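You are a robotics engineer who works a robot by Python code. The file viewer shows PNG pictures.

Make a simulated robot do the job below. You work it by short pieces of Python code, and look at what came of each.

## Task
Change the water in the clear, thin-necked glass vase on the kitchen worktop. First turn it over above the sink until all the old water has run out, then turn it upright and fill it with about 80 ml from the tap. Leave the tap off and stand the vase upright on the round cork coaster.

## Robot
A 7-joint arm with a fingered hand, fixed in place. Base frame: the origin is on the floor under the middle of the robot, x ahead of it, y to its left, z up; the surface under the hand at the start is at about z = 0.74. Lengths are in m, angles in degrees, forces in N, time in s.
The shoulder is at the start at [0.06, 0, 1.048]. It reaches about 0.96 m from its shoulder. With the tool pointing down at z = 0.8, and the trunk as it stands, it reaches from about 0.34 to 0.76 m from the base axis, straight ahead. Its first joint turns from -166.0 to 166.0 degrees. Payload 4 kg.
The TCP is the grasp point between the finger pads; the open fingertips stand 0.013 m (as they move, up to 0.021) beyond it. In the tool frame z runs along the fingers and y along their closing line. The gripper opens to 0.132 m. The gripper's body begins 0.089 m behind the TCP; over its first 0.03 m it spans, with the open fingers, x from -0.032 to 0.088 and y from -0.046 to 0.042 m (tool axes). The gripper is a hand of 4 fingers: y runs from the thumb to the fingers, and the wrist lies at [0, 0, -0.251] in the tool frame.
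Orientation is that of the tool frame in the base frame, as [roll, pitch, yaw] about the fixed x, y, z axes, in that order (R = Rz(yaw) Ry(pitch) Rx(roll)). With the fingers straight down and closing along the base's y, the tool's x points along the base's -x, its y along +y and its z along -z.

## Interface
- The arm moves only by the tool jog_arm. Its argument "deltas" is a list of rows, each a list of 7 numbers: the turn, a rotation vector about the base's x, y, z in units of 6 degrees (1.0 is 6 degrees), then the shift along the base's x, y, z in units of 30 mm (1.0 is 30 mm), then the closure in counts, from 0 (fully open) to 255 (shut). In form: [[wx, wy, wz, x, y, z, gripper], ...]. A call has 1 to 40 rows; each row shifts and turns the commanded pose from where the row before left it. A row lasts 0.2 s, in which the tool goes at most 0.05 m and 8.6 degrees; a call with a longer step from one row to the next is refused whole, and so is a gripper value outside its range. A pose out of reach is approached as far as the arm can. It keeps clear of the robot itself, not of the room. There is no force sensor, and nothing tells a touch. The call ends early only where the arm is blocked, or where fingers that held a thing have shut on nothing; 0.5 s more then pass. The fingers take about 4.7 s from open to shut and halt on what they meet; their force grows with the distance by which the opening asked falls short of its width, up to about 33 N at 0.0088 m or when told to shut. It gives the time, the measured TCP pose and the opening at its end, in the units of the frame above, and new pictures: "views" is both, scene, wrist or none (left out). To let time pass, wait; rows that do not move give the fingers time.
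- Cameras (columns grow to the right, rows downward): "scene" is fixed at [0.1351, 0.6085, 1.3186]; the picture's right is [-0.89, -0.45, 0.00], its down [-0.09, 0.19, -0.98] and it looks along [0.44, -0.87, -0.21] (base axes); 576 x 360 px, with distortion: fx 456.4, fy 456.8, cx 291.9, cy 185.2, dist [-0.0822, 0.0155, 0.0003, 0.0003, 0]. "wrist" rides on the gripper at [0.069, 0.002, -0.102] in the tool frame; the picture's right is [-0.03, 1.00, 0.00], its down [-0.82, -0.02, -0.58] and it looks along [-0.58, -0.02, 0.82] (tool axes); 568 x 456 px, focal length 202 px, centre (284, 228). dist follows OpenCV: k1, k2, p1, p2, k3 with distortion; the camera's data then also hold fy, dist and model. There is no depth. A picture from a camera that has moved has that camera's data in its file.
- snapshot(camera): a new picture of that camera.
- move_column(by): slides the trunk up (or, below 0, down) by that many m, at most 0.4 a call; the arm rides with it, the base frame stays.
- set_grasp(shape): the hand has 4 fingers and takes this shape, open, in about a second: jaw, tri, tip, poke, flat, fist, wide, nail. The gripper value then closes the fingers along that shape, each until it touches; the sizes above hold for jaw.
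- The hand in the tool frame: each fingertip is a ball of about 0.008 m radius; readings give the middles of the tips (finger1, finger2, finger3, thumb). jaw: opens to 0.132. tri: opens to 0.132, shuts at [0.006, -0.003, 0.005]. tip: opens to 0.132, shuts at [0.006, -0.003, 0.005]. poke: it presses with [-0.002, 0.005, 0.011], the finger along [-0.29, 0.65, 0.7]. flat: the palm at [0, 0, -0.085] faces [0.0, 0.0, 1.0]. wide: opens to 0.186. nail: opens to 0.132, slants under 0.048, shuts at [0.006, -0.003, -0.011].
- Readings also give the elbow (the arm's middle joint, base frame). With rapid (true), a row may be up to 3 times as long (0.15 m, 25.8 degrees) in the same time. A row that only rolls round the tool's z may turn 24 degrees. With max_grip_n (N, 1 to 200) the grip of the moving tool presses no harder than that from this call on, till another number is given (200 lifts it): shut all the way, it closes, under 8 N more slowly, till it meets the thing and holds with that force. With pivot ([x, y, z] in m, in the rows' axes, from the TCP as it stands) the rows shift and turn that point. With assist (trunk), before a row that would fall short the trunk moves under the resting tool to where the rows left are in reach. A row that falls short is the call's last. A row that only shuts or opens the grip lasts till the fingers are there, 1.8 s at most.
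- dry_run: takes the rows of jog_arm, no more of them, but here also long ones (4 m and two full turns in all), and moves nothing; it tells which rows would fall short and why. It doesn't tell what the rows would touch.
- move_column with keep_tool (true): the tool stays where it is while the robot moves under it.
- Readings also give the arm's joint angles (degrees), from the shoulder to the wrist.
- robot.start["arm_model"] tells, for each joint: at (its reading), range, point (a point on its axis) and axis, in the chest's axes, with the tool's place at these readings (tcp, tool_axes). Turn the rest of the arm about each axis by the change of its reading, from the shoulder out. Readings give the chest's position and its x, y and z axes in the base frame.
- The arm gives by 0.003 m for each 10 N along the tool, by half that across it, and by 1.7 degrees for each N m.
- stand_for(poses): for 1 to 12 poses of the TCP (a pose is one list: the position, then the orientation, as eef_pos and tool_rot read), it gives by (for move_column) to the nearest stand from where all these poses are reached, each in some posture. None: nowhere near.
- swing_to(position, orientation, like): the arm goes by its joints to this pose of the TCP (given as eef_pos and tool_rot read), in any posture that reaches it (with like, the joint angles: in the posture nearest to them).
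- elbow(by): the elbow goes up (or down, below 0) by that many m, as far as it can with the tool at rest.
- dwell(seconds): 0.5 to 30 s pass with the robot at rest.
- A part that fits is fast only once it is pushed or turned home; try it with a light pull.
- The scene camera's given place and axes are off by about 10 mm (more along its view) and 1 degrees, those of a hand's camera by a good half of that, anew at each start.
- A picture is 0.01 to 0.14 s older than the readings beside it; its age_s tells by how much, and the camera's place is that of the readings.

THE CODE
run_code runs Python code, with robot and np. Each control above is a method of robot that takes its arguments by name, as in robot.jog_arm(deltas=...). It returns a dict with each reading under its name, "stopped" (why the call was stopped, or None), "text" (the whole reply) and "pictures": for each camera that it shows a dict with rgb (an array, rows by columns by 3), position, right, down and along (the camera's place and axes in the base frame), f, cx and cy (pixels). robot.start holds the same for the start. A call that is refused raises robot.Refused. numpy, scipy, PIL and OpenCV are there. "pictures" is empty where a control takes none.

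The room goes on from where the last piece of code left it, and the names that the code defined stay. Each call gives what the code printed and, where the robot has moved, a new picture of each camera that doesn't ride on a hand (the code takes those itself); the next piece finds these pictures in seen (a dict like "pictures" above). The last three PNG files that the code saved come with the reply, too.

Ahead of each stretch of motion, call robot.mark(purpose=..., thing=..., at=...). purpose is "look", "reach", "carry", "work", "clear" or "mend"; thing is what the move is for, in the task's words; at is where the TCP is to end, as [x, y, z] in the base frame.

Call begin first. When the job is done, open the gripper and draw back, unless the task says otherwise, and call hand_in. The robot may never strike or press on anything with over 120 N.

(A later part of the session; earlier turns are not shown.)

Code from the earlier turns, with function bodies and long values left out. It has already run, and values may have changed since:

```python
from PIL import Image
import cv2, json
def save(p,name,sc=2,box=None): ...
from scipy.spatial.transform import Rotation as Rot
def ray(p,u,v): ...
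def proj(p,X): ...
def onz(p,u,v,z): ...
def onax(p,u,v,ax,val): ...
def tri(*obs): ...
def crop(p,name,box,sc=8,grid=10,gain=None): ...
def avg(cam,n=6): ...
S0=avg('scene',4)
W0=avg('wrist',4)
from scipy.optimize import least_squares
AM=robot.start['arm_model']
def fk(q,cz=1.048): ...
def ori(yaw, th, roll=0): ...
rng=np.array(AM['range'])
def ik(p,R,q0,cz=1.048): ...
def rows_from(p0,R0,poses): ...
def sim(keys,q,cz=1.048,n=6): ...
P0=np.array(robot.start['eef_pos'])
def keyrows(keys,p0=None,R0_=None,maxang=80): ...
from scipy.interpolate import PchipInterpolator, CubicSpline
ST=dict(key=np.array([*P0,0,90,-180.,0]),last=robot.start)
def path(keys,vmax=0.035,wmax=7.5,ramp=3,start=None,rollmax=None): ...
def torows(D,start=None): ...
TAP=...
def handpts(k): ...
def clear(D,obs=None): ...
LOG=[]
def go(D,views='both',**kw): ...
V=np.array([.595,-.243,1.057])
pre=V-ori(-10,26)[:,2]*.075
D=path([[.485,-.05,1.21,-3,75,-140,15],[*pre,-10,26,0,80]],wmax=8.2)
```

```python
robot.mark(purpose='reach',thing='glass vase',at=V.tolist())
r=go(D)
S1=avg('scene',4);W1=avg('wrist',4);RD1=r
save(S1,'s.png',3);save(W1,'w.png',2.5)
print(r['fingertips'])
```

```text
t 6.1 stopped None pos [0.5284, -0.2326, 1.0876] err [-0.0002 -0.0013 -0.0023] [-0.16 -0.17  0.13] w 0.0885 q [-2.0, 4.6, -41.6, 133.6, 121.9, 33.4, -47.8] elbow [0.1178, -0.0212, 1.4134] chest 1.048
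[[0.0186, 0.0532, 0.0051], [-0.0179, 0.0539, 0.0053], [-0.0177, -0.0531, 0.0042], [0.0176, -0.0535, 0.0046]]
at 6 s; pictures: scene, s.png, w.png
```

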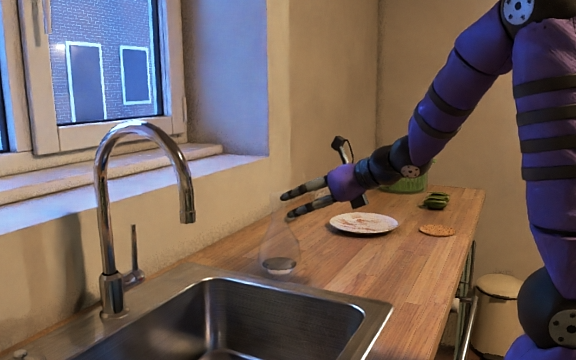

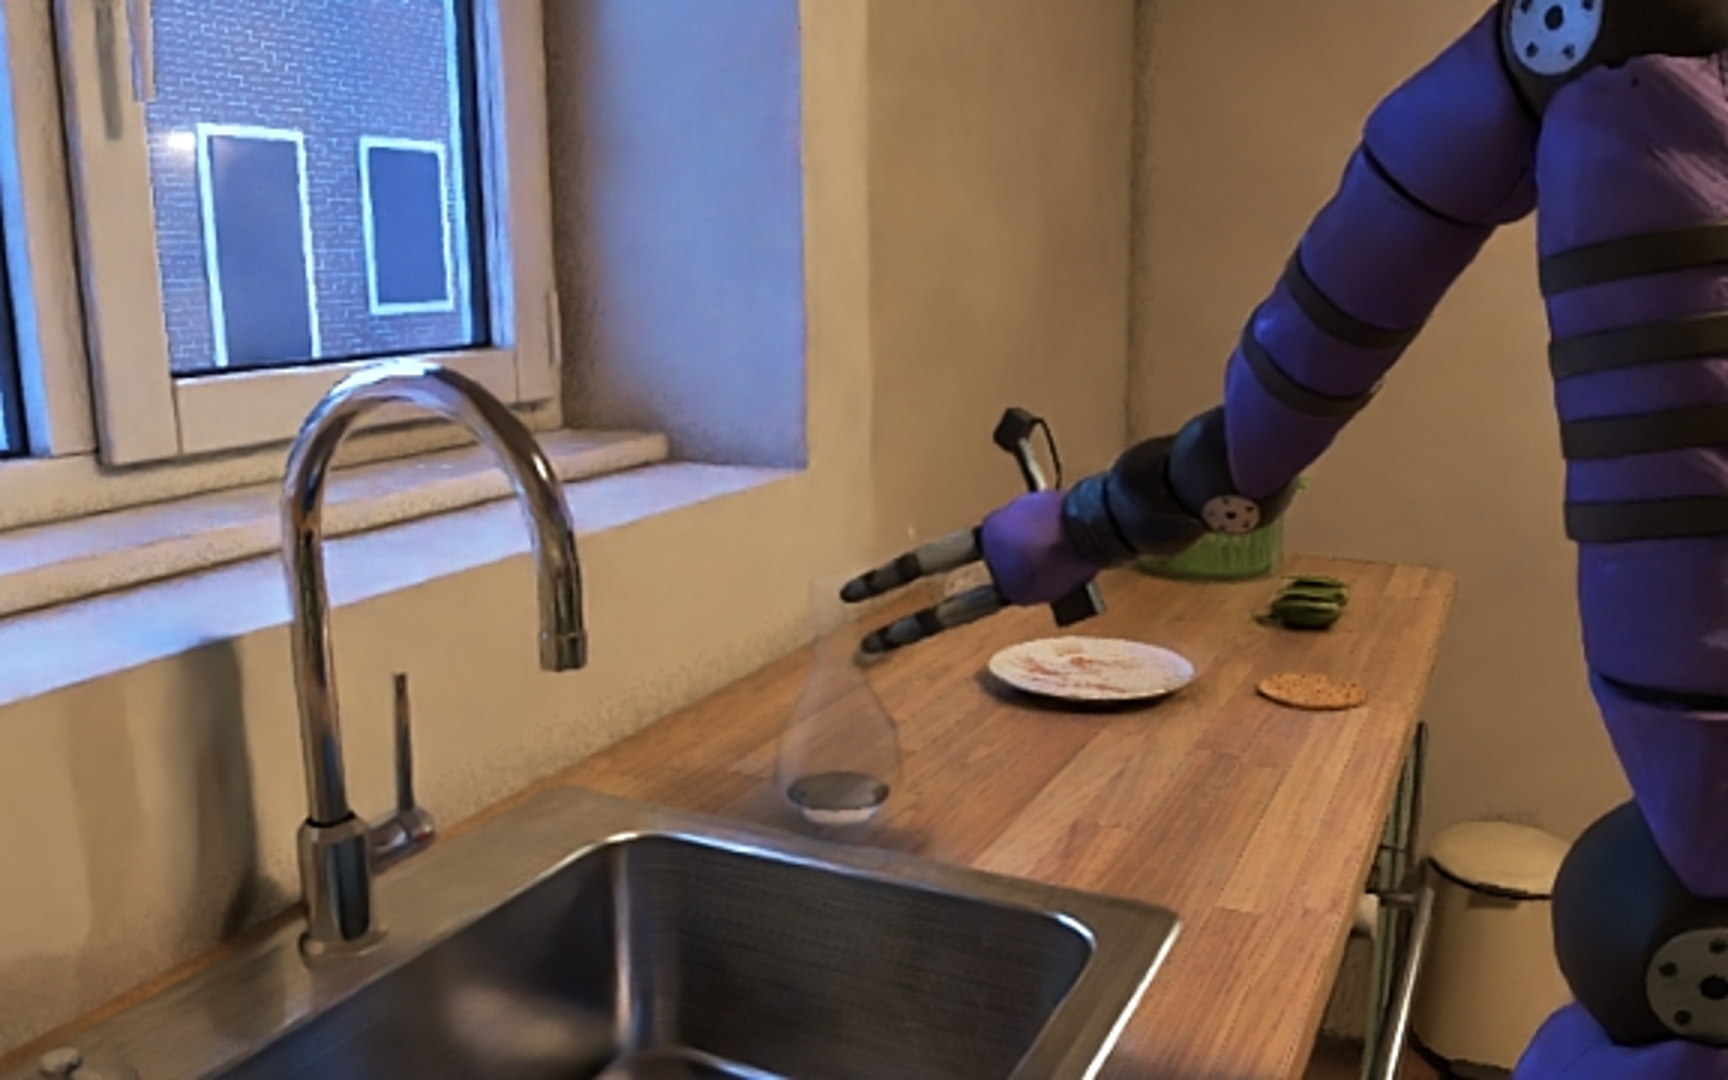

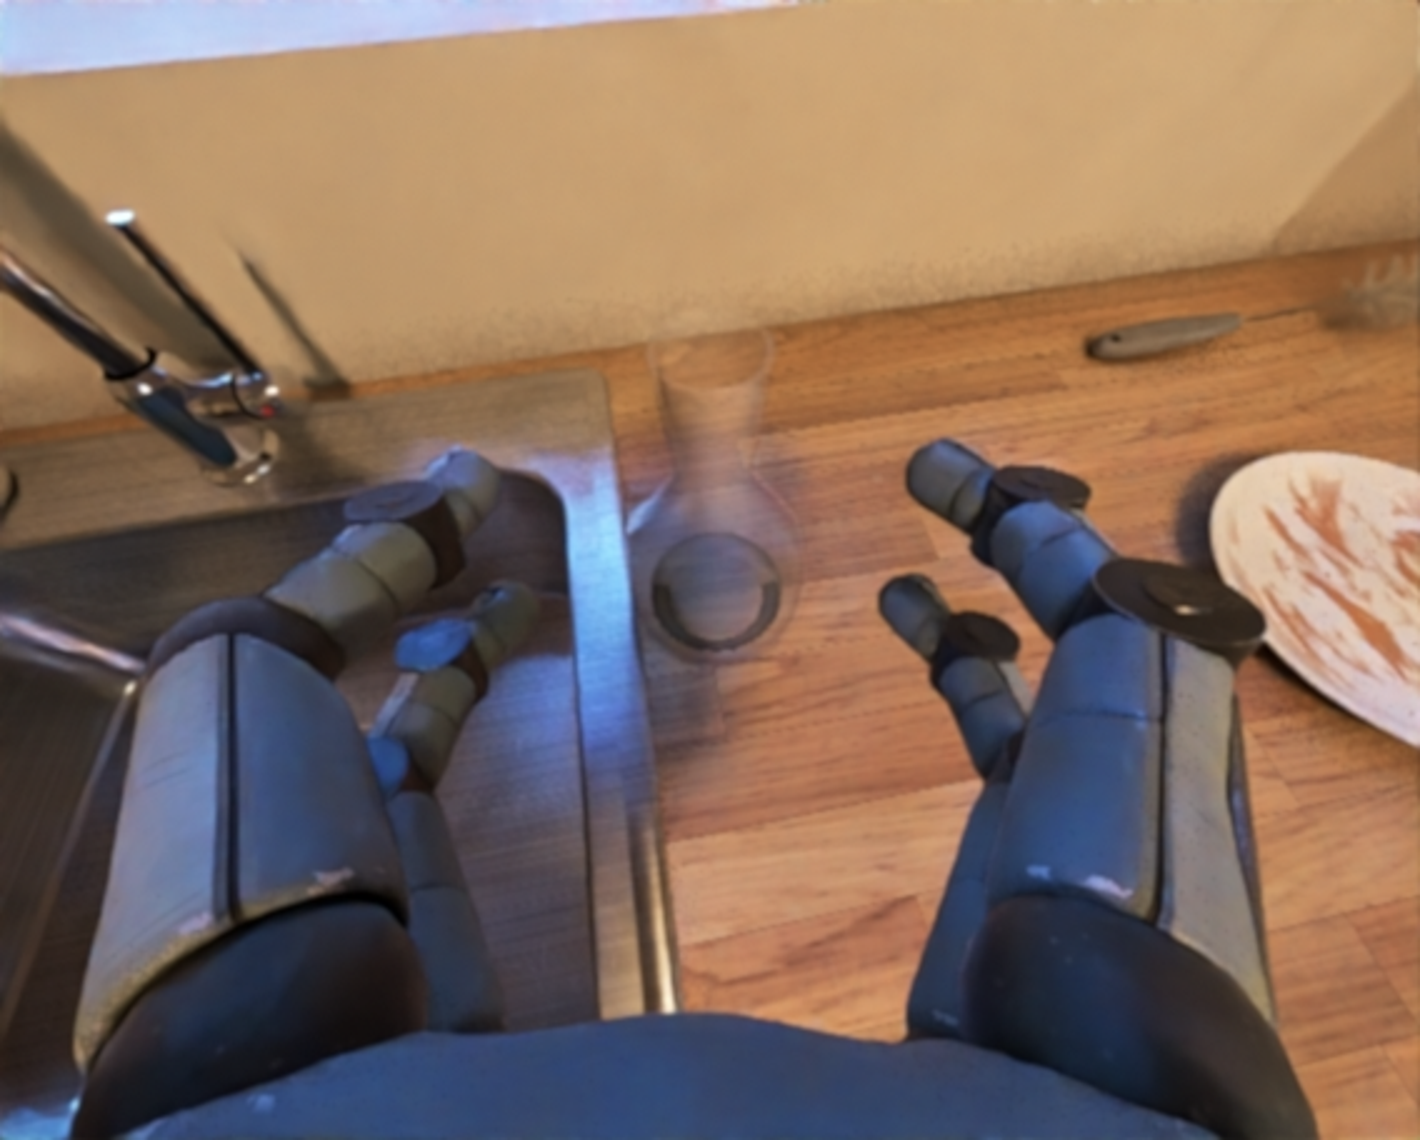

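```python
crop(W1,'a.png',(235,115,335,280),7,gain=2.5)
crop(W1,'b.png',(0,70,130,210),8)
crop(W1,'c.png',(130,130,470,290),5)
WC=dict(position=None)
def toolcam(p,rd):
    R=Rot.from_euler('xyz',rd['tool_rot'],degrees=True).as_matrix()
    q=dict(p);q['position']=R.T@(p['position']-np.array(rd['eef_pos']))
    for k in('right','down','along'):q[k]=R.T@p[k]
    return q
T1=toolcam(W1,RD1);T0=toolcam(W0,robot.start)
for T in(T0,T1):print([T[k] for k in('position','right','down','along')])
for n,(u,v,x) in dict(tip=(942,472,.018),dj=(1040,487,.028),mj=(1180,603,.029),tip2=(908,602,-.018),dj2=(980,637,-.008),tipl=(468,482,.018),djl=(392,502,.028),tipl2=(512,607,-.018),djl2=(432,645,-.008),o_tip=(1030,472,.018),o_dj=(1092,487,.028),o_mj=(1163,598,.029)).items(): print(n,onax(T1,u/2.5-.3,v/2.5-.3,0,x))
```

```text
[array([ 0.0694,  0.0007, -0.0998]), array([-0.024 ,  0.9997, -0.0005]), array([-0.8155, -0.0199, -0.5783]), array([-0.5781, -0.0135,  0.8158])]
[array([ 0.0688,  0.0011, -0.1031]), array([-0.0266,  0.9997,  0.0016]), array([-0.8149, -0.0208, -0.5794]), array([-0.5792, -0.0168,  0.815 ])]
tip [0.018  0.0533 0.006 ]
dj [ 0.028   0.0574 -0.0225]
mj [ 0.029   0.0563 -0.0558]
tip2 [-0.018   0.0515  0.0027]
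dj2 [-0.008   0.0573 -0.0219]
tipl [ 0.018  -0.058   0.0067]
djl [ 0.028  -0.057  -0.0225]
tipl2 [-0.018  -0.0557  0.0039]
djl2 [-0.008  -0.0629 -0.0212]
o_tip [0.018  0.073  0.0049]
o_dj [ 0.028   0.0661 -0.023 ]
o_mj [ 0.029   0.055  -0.0548]
at 6 s; pictures: a.png, b.png, c.png
```

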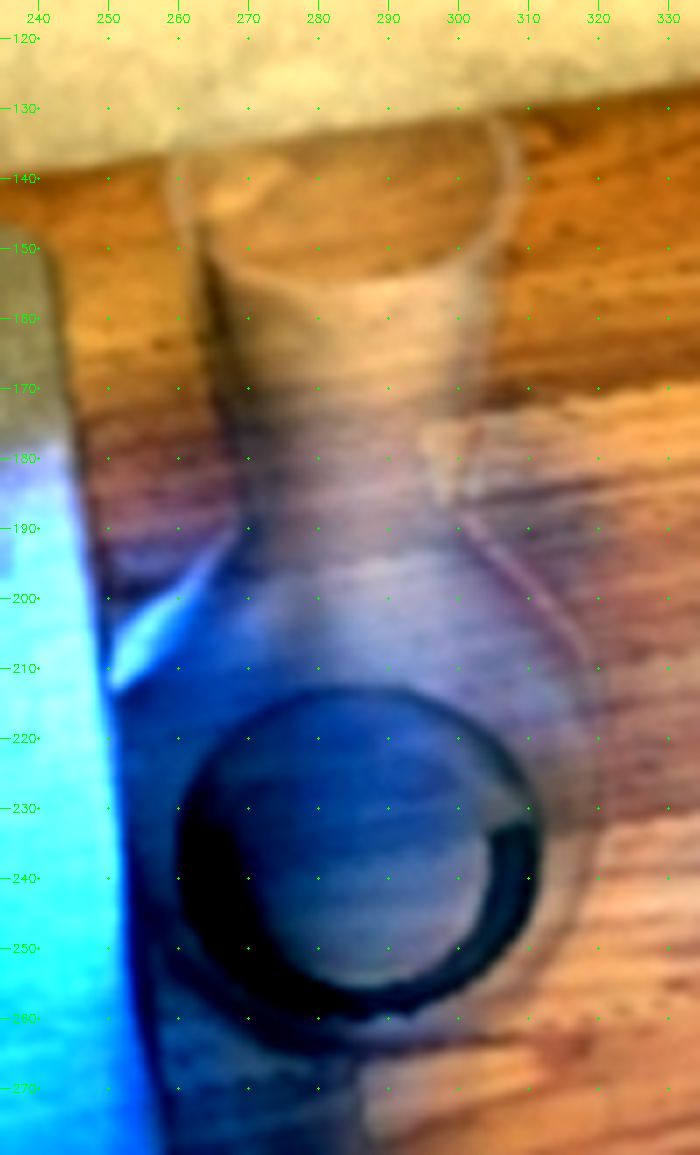

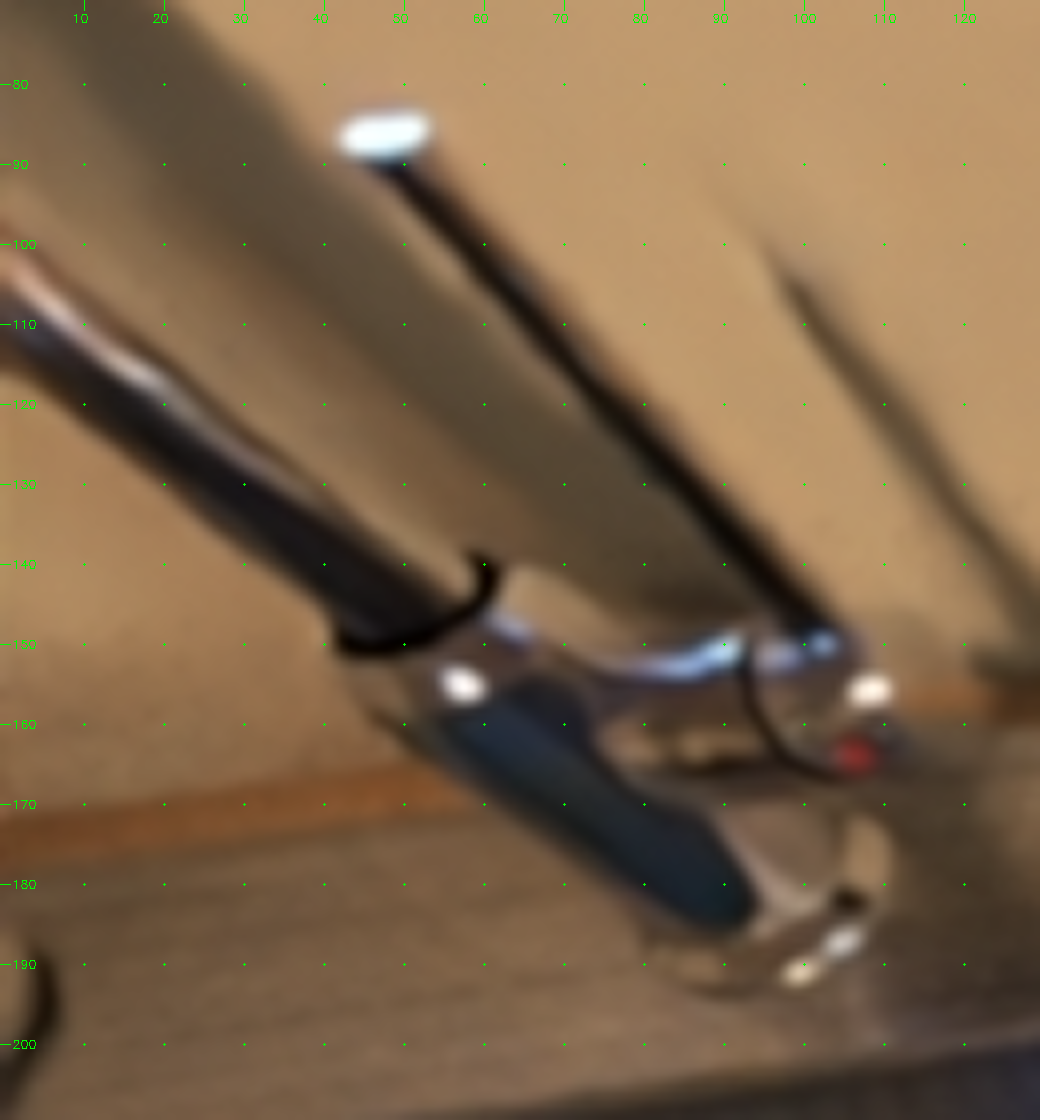

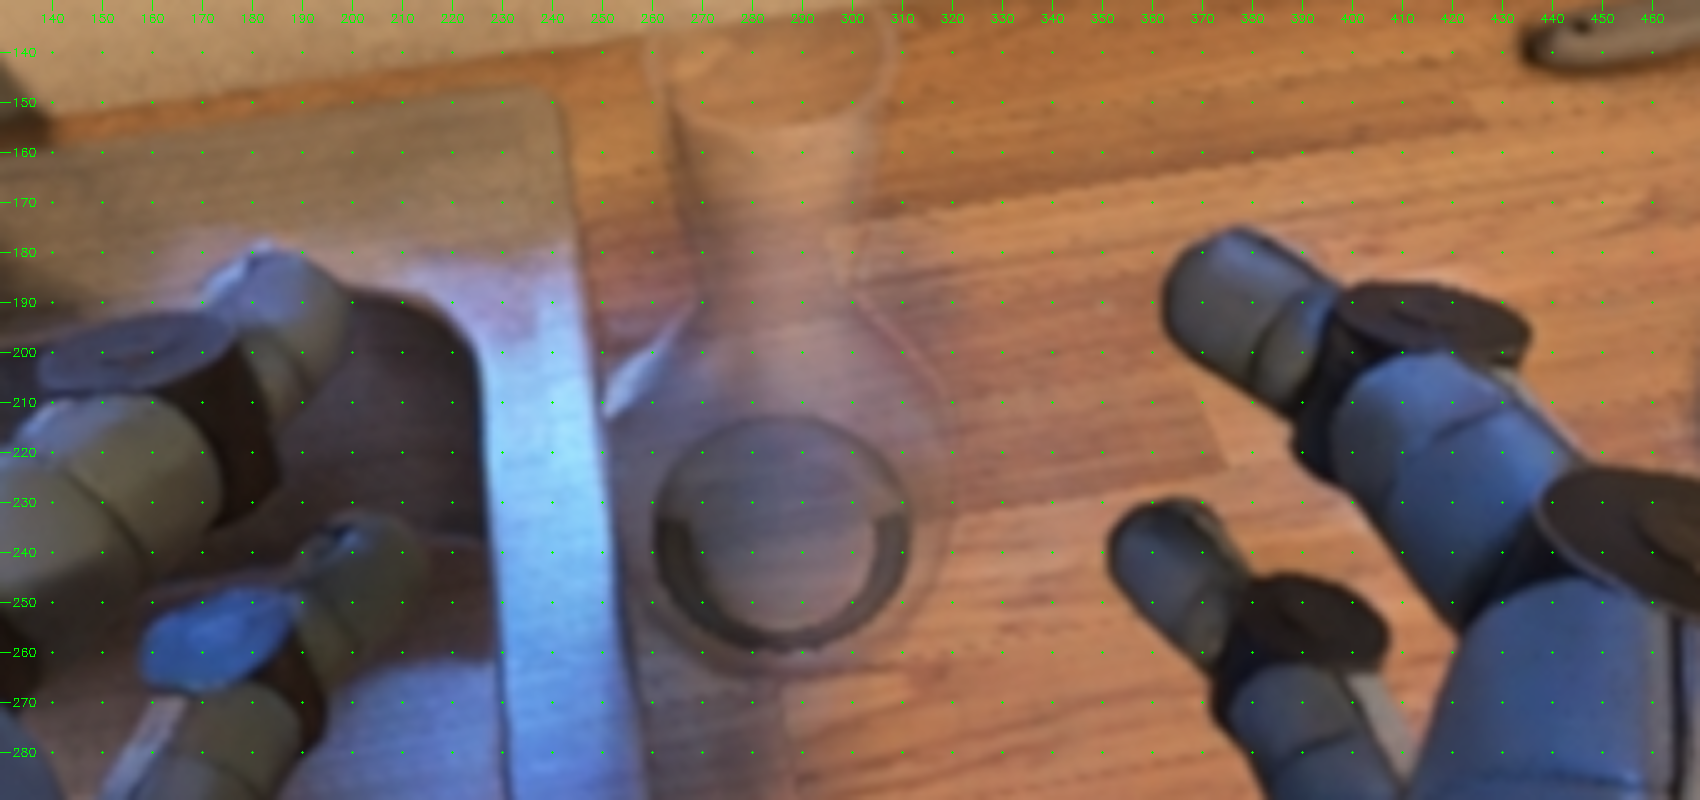

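```python
def tipsw(rd):
    R=Rot.from_euler('xyz',rd['tool_rot'],degrees=True).as_matrix();return np.array(rd['fingertips'])@R.T+rd['eef_pos']
print(proj(S1,tipsw(RD1)),proj(S0,tipsw(robot.start)),proj(W1,tipsw(RD1)),proj(W0,tipsw(robot.start)))
crop(S1,'a.png',(255,170,345,235),14,grid=5)
crop(S0,'b.png',(155,135,270,190),12,grid=5)
crop(W0,'c.png',(120,165,460,270),5)
```

```text
[[314.8279 188.808 ]
 [320.8174 204.3601]
 [291.9819 214.8933]
 [285.5731 198.508 ]] [[193.0617 170.9326]
 [171.368  168.43  ]
 [233.9403 154.5756]
 [253.574  156.029 ]] [[377.1503 188.2095]
 [365.2027 237.9019]
 [208.3527 241.7885]
 [193.2034 194.5494]] [[415.7144 191.7488]
 [397.3101 242.3076]
 [177.0983 245.5135]
 [155.1981 196.2317]]
at 6 s; pictures: a.png, b.png, c.png
```

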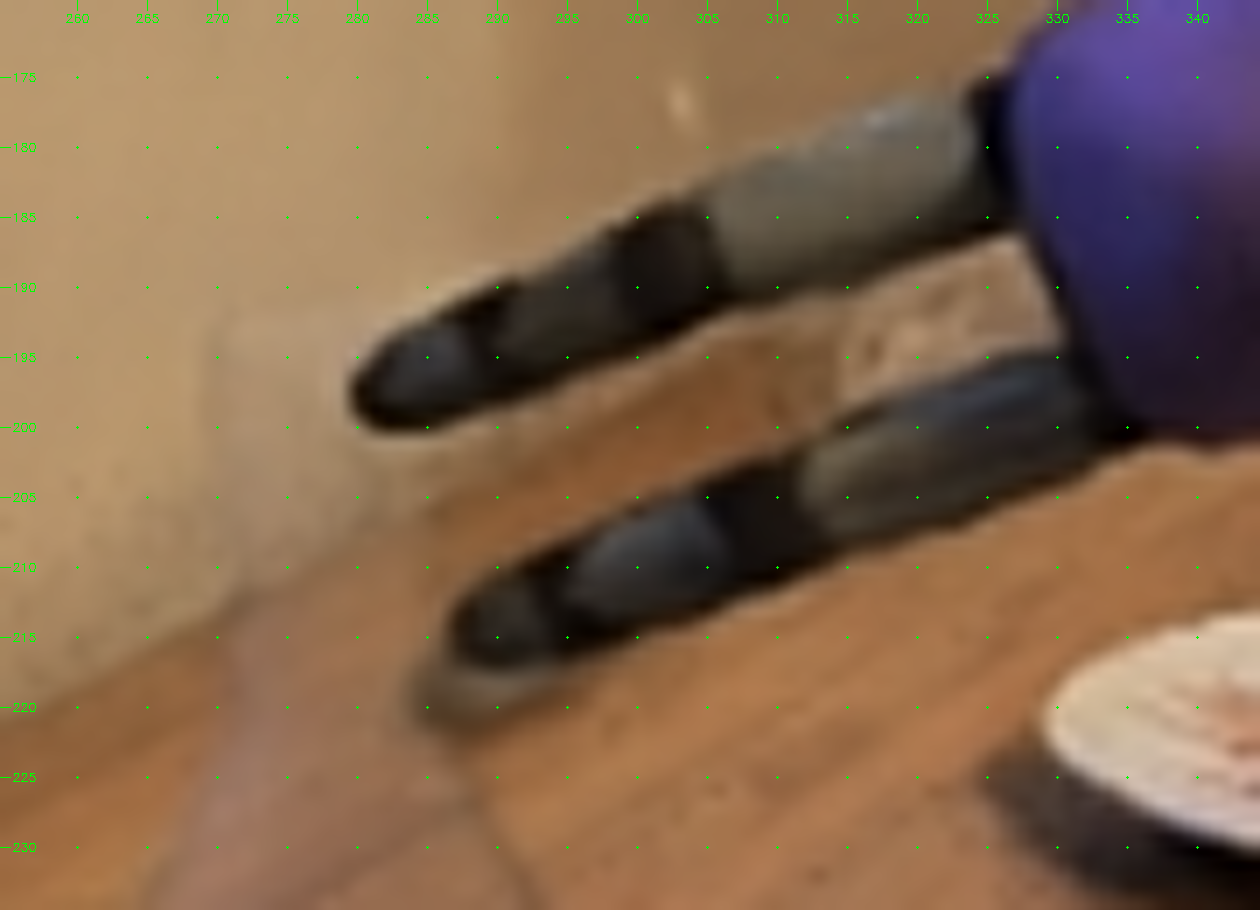

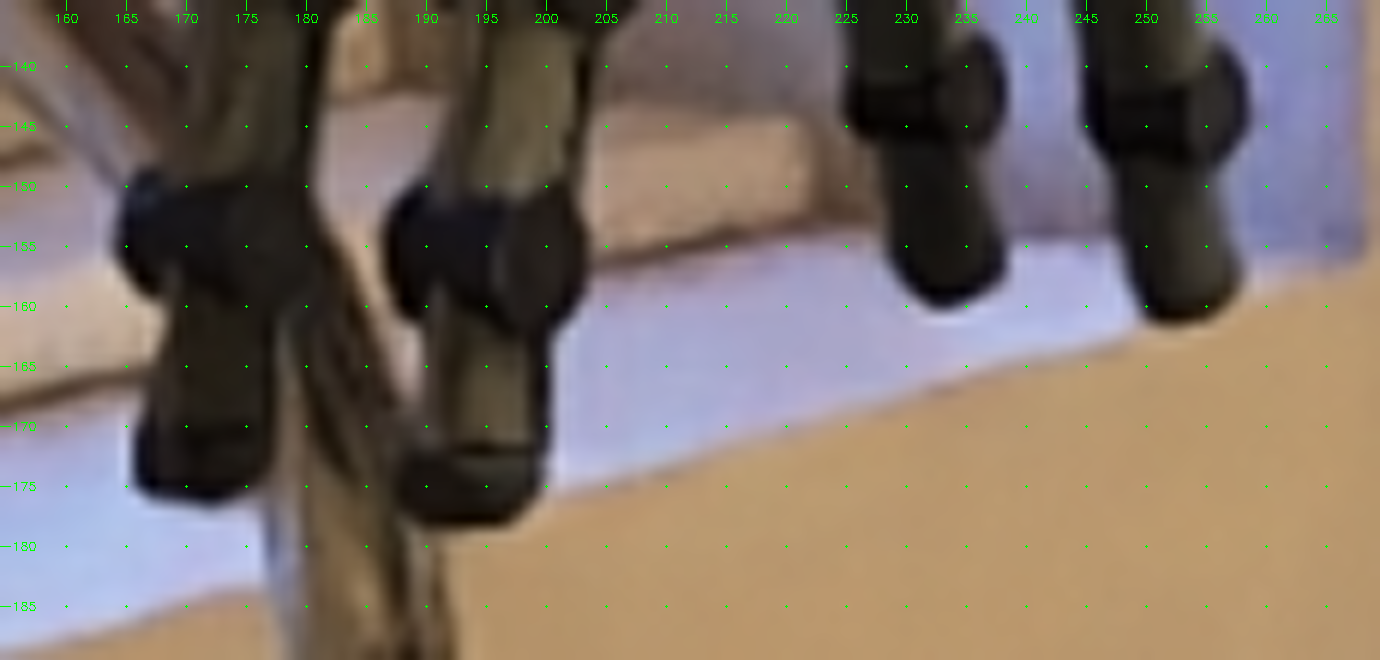

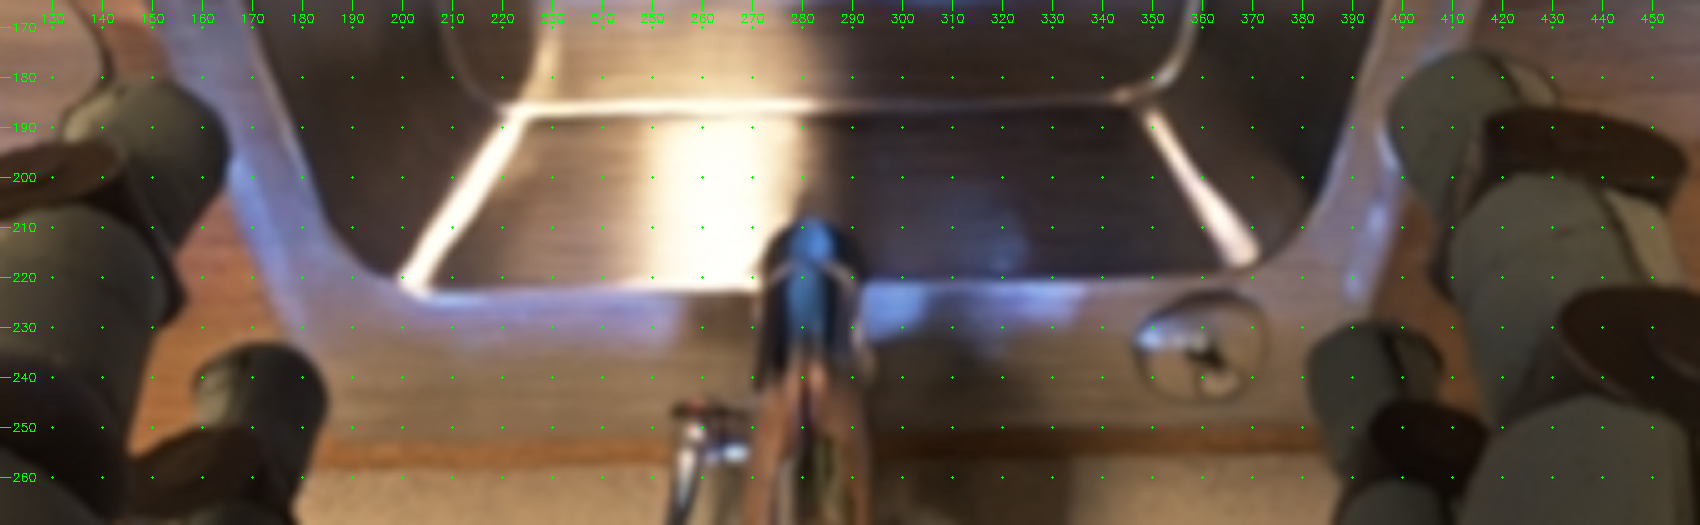

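```python
from scipy.ndimage import map_coordinates, gaussian_filter
def edgepts(p,a,b,n=8,w=3):
    im=p['rgb'].astype(float);a=np.array(a,float);b=np.array(b,float);d=(b-a)/np.linalg.norm(b-a);nn=np.array([-d[1],d[0]]);out=[]
    ts=np.arange(-w-1,w+1.01,.1)
    for s in np.linspace(0,1,n):
        c=a+(b-a)*s
        P=c[None,None]+ts[:,None,None]*nn+np.arange(-3,4)[None,:,None]*d
        pr=np.stack([map_coordinates(im[...,k],[P[...,1],P[...,0]],order=3,mode='nearest').mean(1) for k in range(3)],1)
        g=np.linalg.norm(pr[20:]-pr[:-20],axis=1);out.append(c+nn*ts[10:-10][g.argmax()])
    return np.array(out)
CAM=dict(S=S1,W0=W0,W1=W1)
PT=dict(ltip=[.782,.004,1.063],red=[.768,.005,.965],water=[.595,-.244,.933],mouth=[.596,-.242,1.094],ring=[.782,.072,1.0],hole=[.78,-.55,.93])
OB=[('ltip','S',132.8,224.3,.5),('ltip','W0',250.3,287.5,.7),('ltip','W1',47.5,86.3,.7),('red','S',140.5,278.7,.5),('red','W0',258.5,245.5,.7),('red','W1',106.3,163.8,.7),
('water','S',278.7,263.3,.5),('water','W0',121,173.5,1),('water','W1',285.8,235.2,1),('mouth','S',278.3,193.8,.7),('mouth','W0',43,219,1.5),('mouth','W1',283.8,139,1.5),('ring','S',110,272,1),('ring','W1',51,143.5,1.5),('hole','W0',12.5,239,1),('hole','W1',445.5,135,1)]
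KN=[]
def addtips(cam,rd,obs,sg):
    T=tipsw(rd)
    for i,uv in obs.items(): KN.append((T[i],cam,*uv,sg))
addtips('S',RD1,{3:(283.3,197),2:(290,214)},.8);addtips('S',robot.start,{0:(193.5,172.3),1:(171.5,170.3),2:(233.3,155),3:(252.8,156.5)},1.2)
addtips('W1',RD1,{0:(376,189.5),1:(362.5,240.5),2:(204,243.5),3:(186,194)},2.5);addtips('W0',robot.start,{0:(412,190),1:(393,240.5),2:(173,245),3:(150,195)},2.5)
SC=dict(zt=.915,xw=.853,ys=-.19,xb=.83,zs=1.1,xf=.22,yl=.34,xsf=.33)
LM=dict(wall=lambda s:([s['xw'],0,s['zt']],[0,1,0]),ys=lambda s:([.55,s['ys'],s['zt']+.001],[1,0,0]),yl=lambda s:([.55,s['yl'],s['zt']+.001],[1,0,0]),xb=lambda s:([s['xb'],0,s['zt']+.001],[0,1,0]),sill=lambda s:([s['xw'],0,s['zs']],[0,1,0]),front=lambda s:([s['xf'],-.4,s['zt']],[0,1,0]))
LO=[]
def addline(n,c,a,b,sc=1,w=3,sg=1.2): LO.append((n,c,edgepts(CAM[c],np.array(a)/sc-.3*(sc>1),np.array(b)/sc-.3*(sc>1),w=w),sg))
addline('wall','W1',(360,382),(1260,252),2.5,2);addline('wall','W0',(20,655),(160,654),2.5,2);addline('wall','W0',(470,647),(600,645),2.5,1.5);addline('wall','W0',(1250,634),(1330,632),2.5,2)
addline('wall','S',(570,770),(790,652),3,2)
addline('sill','W1',(20,74),(700,12),2.5);addline('sill','W0',(470,815),(650,812),2.5);addline('sill','W0',(10,820),(120,819),2.5);addline('sill','W0',(760,810),(940,808),2.5);addline('sill','S',(20,700),(270,626),3);addline('sill','S',(610,526),(790,473),3)
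addline('ys','W1',(607,395),(624,500),2.5,2);addline('ys','W1',(660,820),(680,990),2.5,2);addline('ys','W0',(215,25),(370,410),2.5,2);addline('ys','S',(600,793),(1150,905),3,2)
addline('xb','W1',(350,397),(570,368),2.5,1.5);addline('xb','S',(450,845),(540,795),3,1.5)
addline('front','S',(1450,590),(1315,1050),3,2)
def corr(p,x):
    d=x[:6] if 'dist' in p else x[6:12]
    A=np.array([p['right'],p['down'],p['along']]).T;q=dict(p);q['position']=p['position']+A@d[:3];B=A@Rot.from_rotvec(d[3:6]).as_matrix()
    q['right'],q['down'],q['along']=B.T;return q
def ba(verbose=True):
    global XC,CC
    pn=list(PT);sn=list(SC);wn=[c for c in CAM if c!='S']
    x0=np.r_[np.zeros(12+6*len(wn)),np.ravel([PT[k] for k in pn]),[SC[k] for k in sn]];o=12+6*len(wn)
    def un(x):
        C={k:corr(p,x) for k,p in CAM.items()}
        for i,k in enumerate(wn): C[k]=corr(C[k],np.r_[np.zeros(6),x[12+6*i:18+6*i]])
        return C,dict(zip(pn,x[o:o+3*len(pn)].reshape(-1,3))),dict(zip(sn,x[o+3*len(pn):]))
    NL=[]
    for n,c,pts,sg in LO:
        p=CAM[c];A=np.array([p['right'],p['down'],p['along']]);d=np.array([A@ray(p,*uv)[1] for uv in pts]);NL.append(d/d[:,2:])
    def f(x,pr=False):
        C,P,s=un(x);r=[x[:12]/np.r_[.007,.007,.012,[.012]*3,[.004]*3,[.007]*3],x[12:o]/np.tile([.001]*3+[.0015]*3,len(wn))]
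        for n,c,u,v,sg in OB:
            e=proj(C[c],P[n])[0]-[u,v];r.append(e/sg)
            if pr and np.abs(e/sg).max()>1.3:print(n,c,e.round(1))
        for X,c,u,v,sg in KN:
            e=proj(C[c],X)[0]-[u,v];r.append(e/sg)
            if pr and np.abs(e/sg).max()>1.3:print('tip',c,e.round(1))
        for (n,c,pts,sg),d in zip(LO,NL):
            p0,dd=LM[n](s);p=C[c];N=np.array([p['right'],p['down'],p['along']])@np.cross(np.array(p0)-p['position'],dd);e=d@N/np.hypot(*N[:2])*p['f'];r.append(e/sg)
            if pr:print(n,c,e.round(1))
        r.append((P['water']-P['mouth'])[:2]/.0005)
        return np.concatenate(r)
    R=least_squares(f,x0,loss='soft_l1',x_scale=.01);XC=R.x[:12];CC,P,s=un(R.x);f(R.x,verbose)
    print('scene',XC[:3],np.degrees(XC[3:6]),'wrist',XC[6:9],np.degrees(XC[9:]));print(P,{k:round(v,4) for k,v in s.items()});PT.update(P);SC.update(s)
ba()
```

```text
wall W1 [-0.1 -0.2 -0.4 -0.1  0.5  0.1  0.3  0.4]
wall W0 [ 0.3 -0.1 -0.3 -0.2 -0.2  0.3  0.1 -0.1]
wall W0 [-0.1  0.  -0.3  0.3  0.6  0.6 -0.1 -0.1]
wall W0 [ 0.2  0.2  0.  -0.2 -0.2 -0.3 -0.  -0.1]
wall S [-0.2 -0.2 -0.2  0.1 -0.4 -0.2  0.1 -0.1]
sill W1 [-0.2 -0.3 -0.3  0.1 -0.2 -0.   0.3 -0.5]
sill W0 [-0.1  0.1 -0.2 -0.3 -0.2 -0.  -0.   0.7]
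sill W0 [ 0.2 -0.1 -0.2 -0.1  0.   0.  -0.   0.3]
sill W0 [-0.1  0.2  0.1  0.2  0.3 -0.3 -0.4 -0.1]
sill S [ 0.2  0.4  0.3  0.2  0.3  0.6  0.3 -0. ]
sill S [-0.   0.  -0.   0.   0.2 -0.3 -0.4  2. ]
ys W1 [ 1.1  0.9  1.  -0.6 -1.1 -1.1 -1.  -0.7]
ys W1 [ 1.2  1.   0.4  0.6  0.8  0.7 -2.4 -2.5]
ys W0 [-1.5 -0.3 -0.5 -0.3  0.1 -0.1  0.3  0.4]
ys S [ 0.5  0.4  0.7 -0.6  1.   0.3  0.2 -0. ]
xb W1 [-0.1  0.3  0.2  0.4  0.6 -0.4  0.4 -1.5]
xb S [-0.  -0.4  0.1 -1.2  0.4  0.1 -0.   0.4]
front S [ 1.   0.5 -0.8 -0.5 -0.2  0.   0.2  0.2]
scene [-0.0048 -0.0039 -0.0046] [-0.3497  0.5006  0.5214] wrist [0.0017 0.0001 0.0008] [-0.0839  0.2543 -0.081 ]
{'ltip': array([0.7784, 0.0068, 1.0677]), 'red': array([0.7622, 0.0151, 0.9625]), 'water': array([ 0.5986, -0.2471,  0.9275]), 'mouth': array([ 0.5987, -0.247 ,  1.0903]), 'ring': array([0.7791, 0.0724, 0.9956]), 'hole': array([ 0.7581, -0.5996,  0.9242])} {'zt': np.float64(0.9099), 'xw': np.float64(0.85), 'ys': np.float64(-0.1969), 'xb': np.float64(0.8287), 'zs': np.float64(1.1003), 'xf': np.float64(0.2173), 'yl': np.float64(0.3512), 'xsf': np.float64(0.4426)}
at 6 s; pictures: none, as the robot has not moved
```

```python
def circ(c,r,n=72):
    a=np.linspace(0,2*np.pi,n);return np.array(c)+r*np.c_[np.cos(a),np.sin(a),0*a]
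def overlay(p,name,box,sc,curves,gain=None,grid=10,dots=False):
    crop(p,name,box,sc,grid,gain);im=np.array(Image.open(name))
    for X,col in curves:
        uv=(proj(p,X)-box[:2]+.5)*sc
        for q in uv: cv2.circle(im,(int(q[0]),int(q[1])),1,col,-1)
    Image.fromarray(im).save(name)
def sil(p,base,H,Rr,axis=np.array([0,0,1.])):
    f=PchipInterpolator(H,Rr);h=np.linspace(H[0],H[-1],60);r=f(h);dr=f(h,1);c=p['position']-base;cz=c@axis;e1=c-cz*axis;d=np.linalg.norm(e1);e1/=d;e2=np.cross(axis,e1)
    cs=(r+dr*(cz-h))/d;ok=np.abs(cs)<1;sn=np.sqrt(1-cs[ok]**2)
    return np.vstack([base+np.outer(h[ok],axis)+r[ok,None]*(np.outer(cs[ok],e1)+s*np.outer(sn,e2)) for s in(1,-1)])
VB=np.array([.5987,-.247,.91])
H=np.array([0,.0175,.045,.075,.10,.12,.14,.16,.18]);RR=np.array([.028,.039,.046,.039,.027,.018,.016,.0175,.0195])
for c,n,box,sc in((corr(S0,XC),'a.png',(235,180,325,285),10),(CC['W1'],'b.png',(235,115,335,280),7),(CC['W0'],'c.png',(10,135,160,250),8)):
    overlay(c,n,box,sc,[(sil(c,VB,H,RR),(255,0,0)),(circ(VB+[0,0,.18],.0195),(255,0,0)),(circ(VB+[0,0,.0175],.037),(255,255,0)),(circ(VB+[0,0,.004],.028),(255,0,255))],gain=2.5)
```

```text
at 6 s; pictures: a.png, b.png, c.png
```

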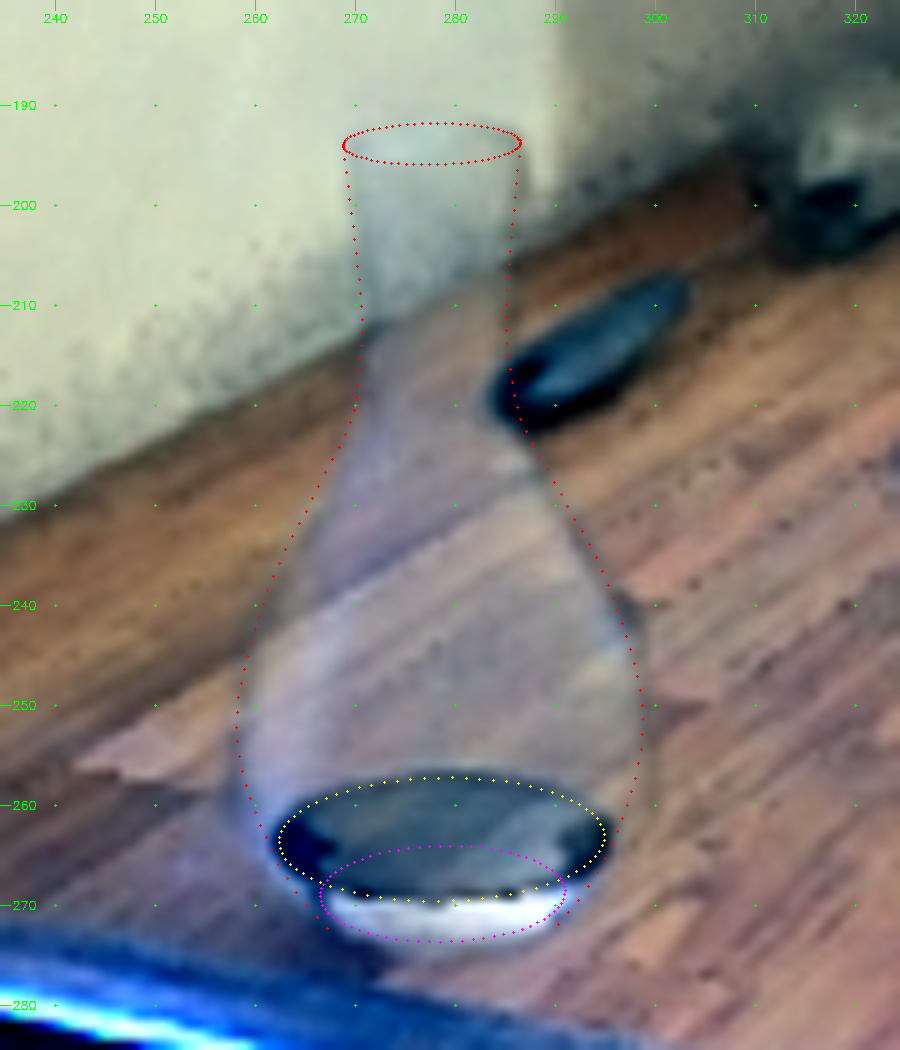

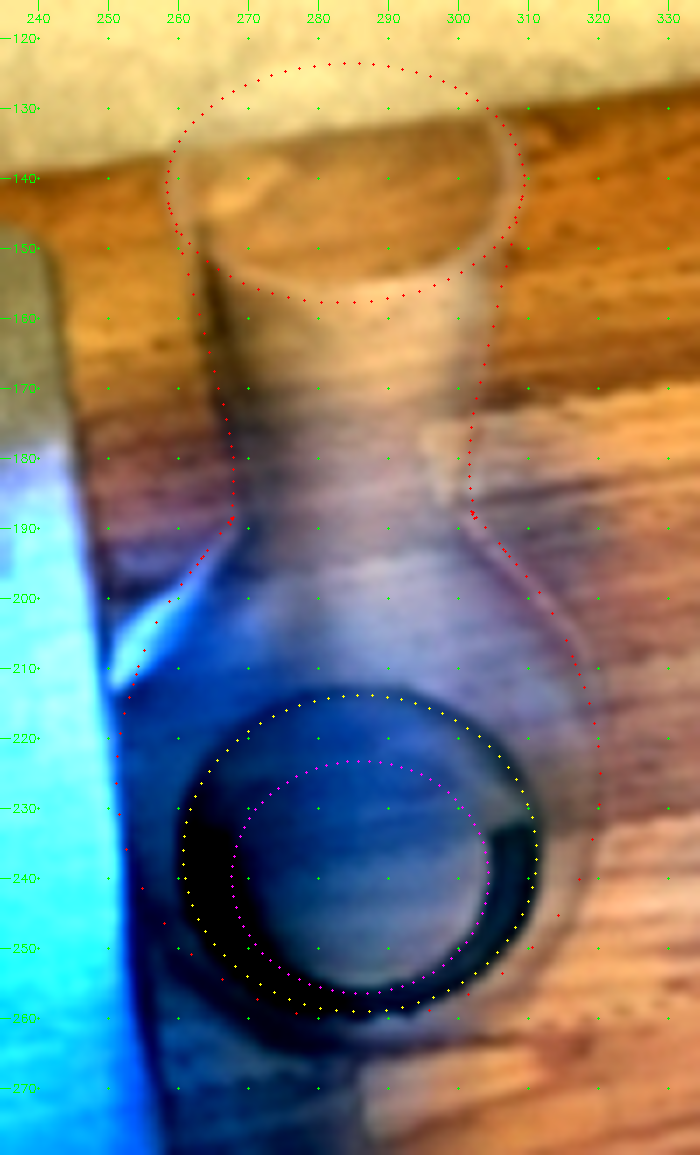

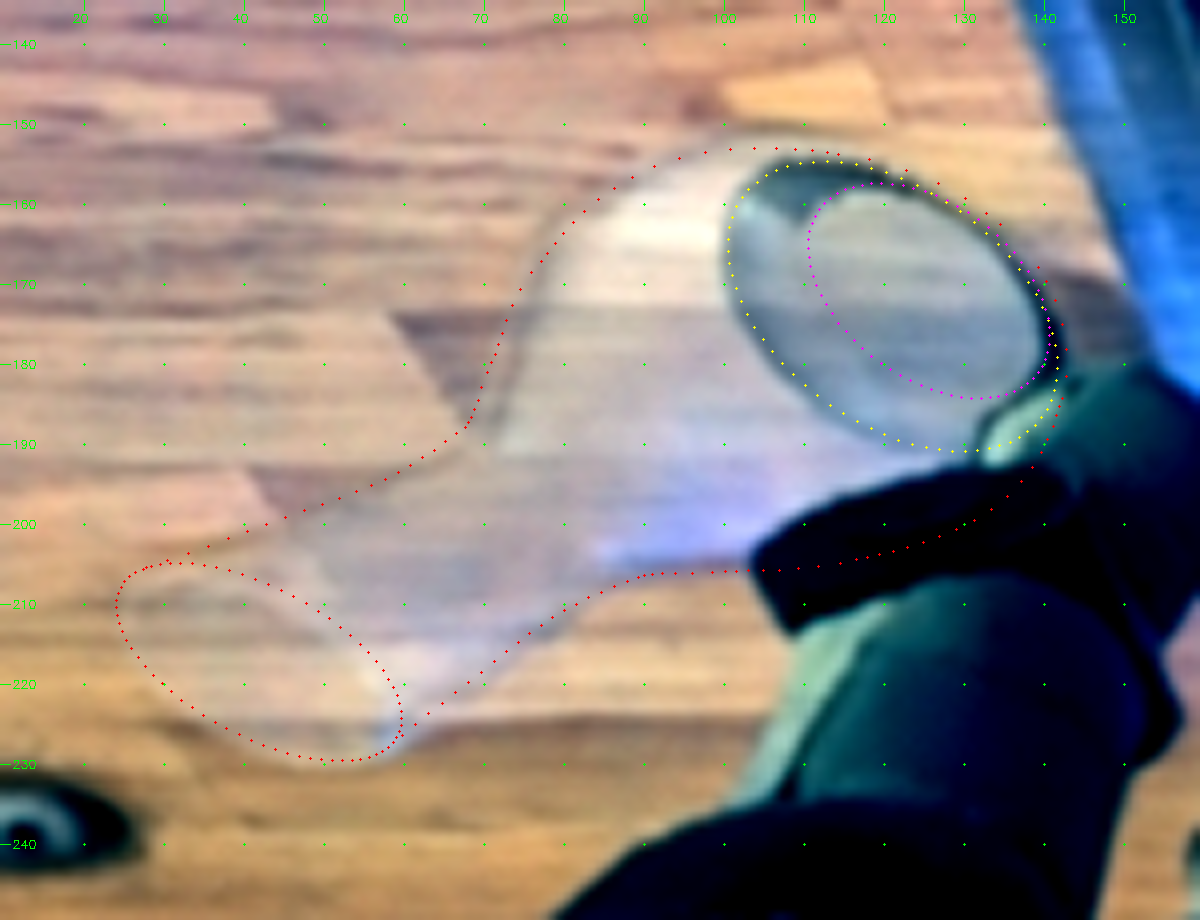

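```python
ST['key'][:3]+=[-.0005,-.0007,-.002]
TH=15;GH=.143
VB=np.array([.598,-.247,.91])
def tcp_for(base,yaw): return np.array(base)+[0,0,GH]-ori(yaw,TH)[:,2]*.0035
G=tcp_for(VB,-10)
D=path([[*G,-10,TH,0,140]],vmax=.022,wmax=4,ramp=2)
print(D,robot.dry_run(deltas=torows(D))['text'])
robot.mark(purpose='reach',thing='glass vase',at=G.tolist())
k=D[-1].copy();k[6]=255
r=go(np.vstack([D,k]),max_grip_n=20)
S2=avg('scene',3);W2=avg('wrist',3);RD2=r
print(r['fingertips'])
crop(S2,'s.png',(230,140,400,290),6);save(W2,'w.png',2.5)
```

```text
[[  0.5337  -0.2332   1.085  -10.      25.0833   0.      85.    ]
 [  0.5448  -0.2356   1.0794 -10.      23.25     0.      95.    ]
 [  0.5614  -0.2392   1.0709 -10.      20.5      0.     110.    ]
 [  0.578   -0.2428   1.0624 -10.      17.75     0.     125.    ]
 [  0.5891  -0.2452   1.0567 -10.      15.9167   0.     135.    ]
 [  0.5947  -0.2464   1.0539 -10.      15.       0.     140.    ]] every row is in reach
fingertips at the last pose, as now bent (base frame): [[0.595, -0.3, 1.07], [0.586, -0.299, 1.036], [0.604, -0.193, 1.036], [0.614, -0.194, 1.07]]
t 9.8 stopped None pos [0.5943, -0.2456, 1.0534] err [-0.0004  0.0008 -0.0005] [ 0.06  0.19 -0.  ] w 0.0314 q [-1.1, 24.5, -41.5, 129.9, 142.8, 56.3, -57.3] elbow [0.237, -0.0204, 1.3731] chest 1.0478
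[[0.0176, 0.0235, 0.0045], [-0.0181, 0.0195, 0.0041], [-0.0182, -0.0199, 0.0043], [0.0176, -0.0228, 0.0033]]
at 10 s; pictures: scene, s.png, w.png
```

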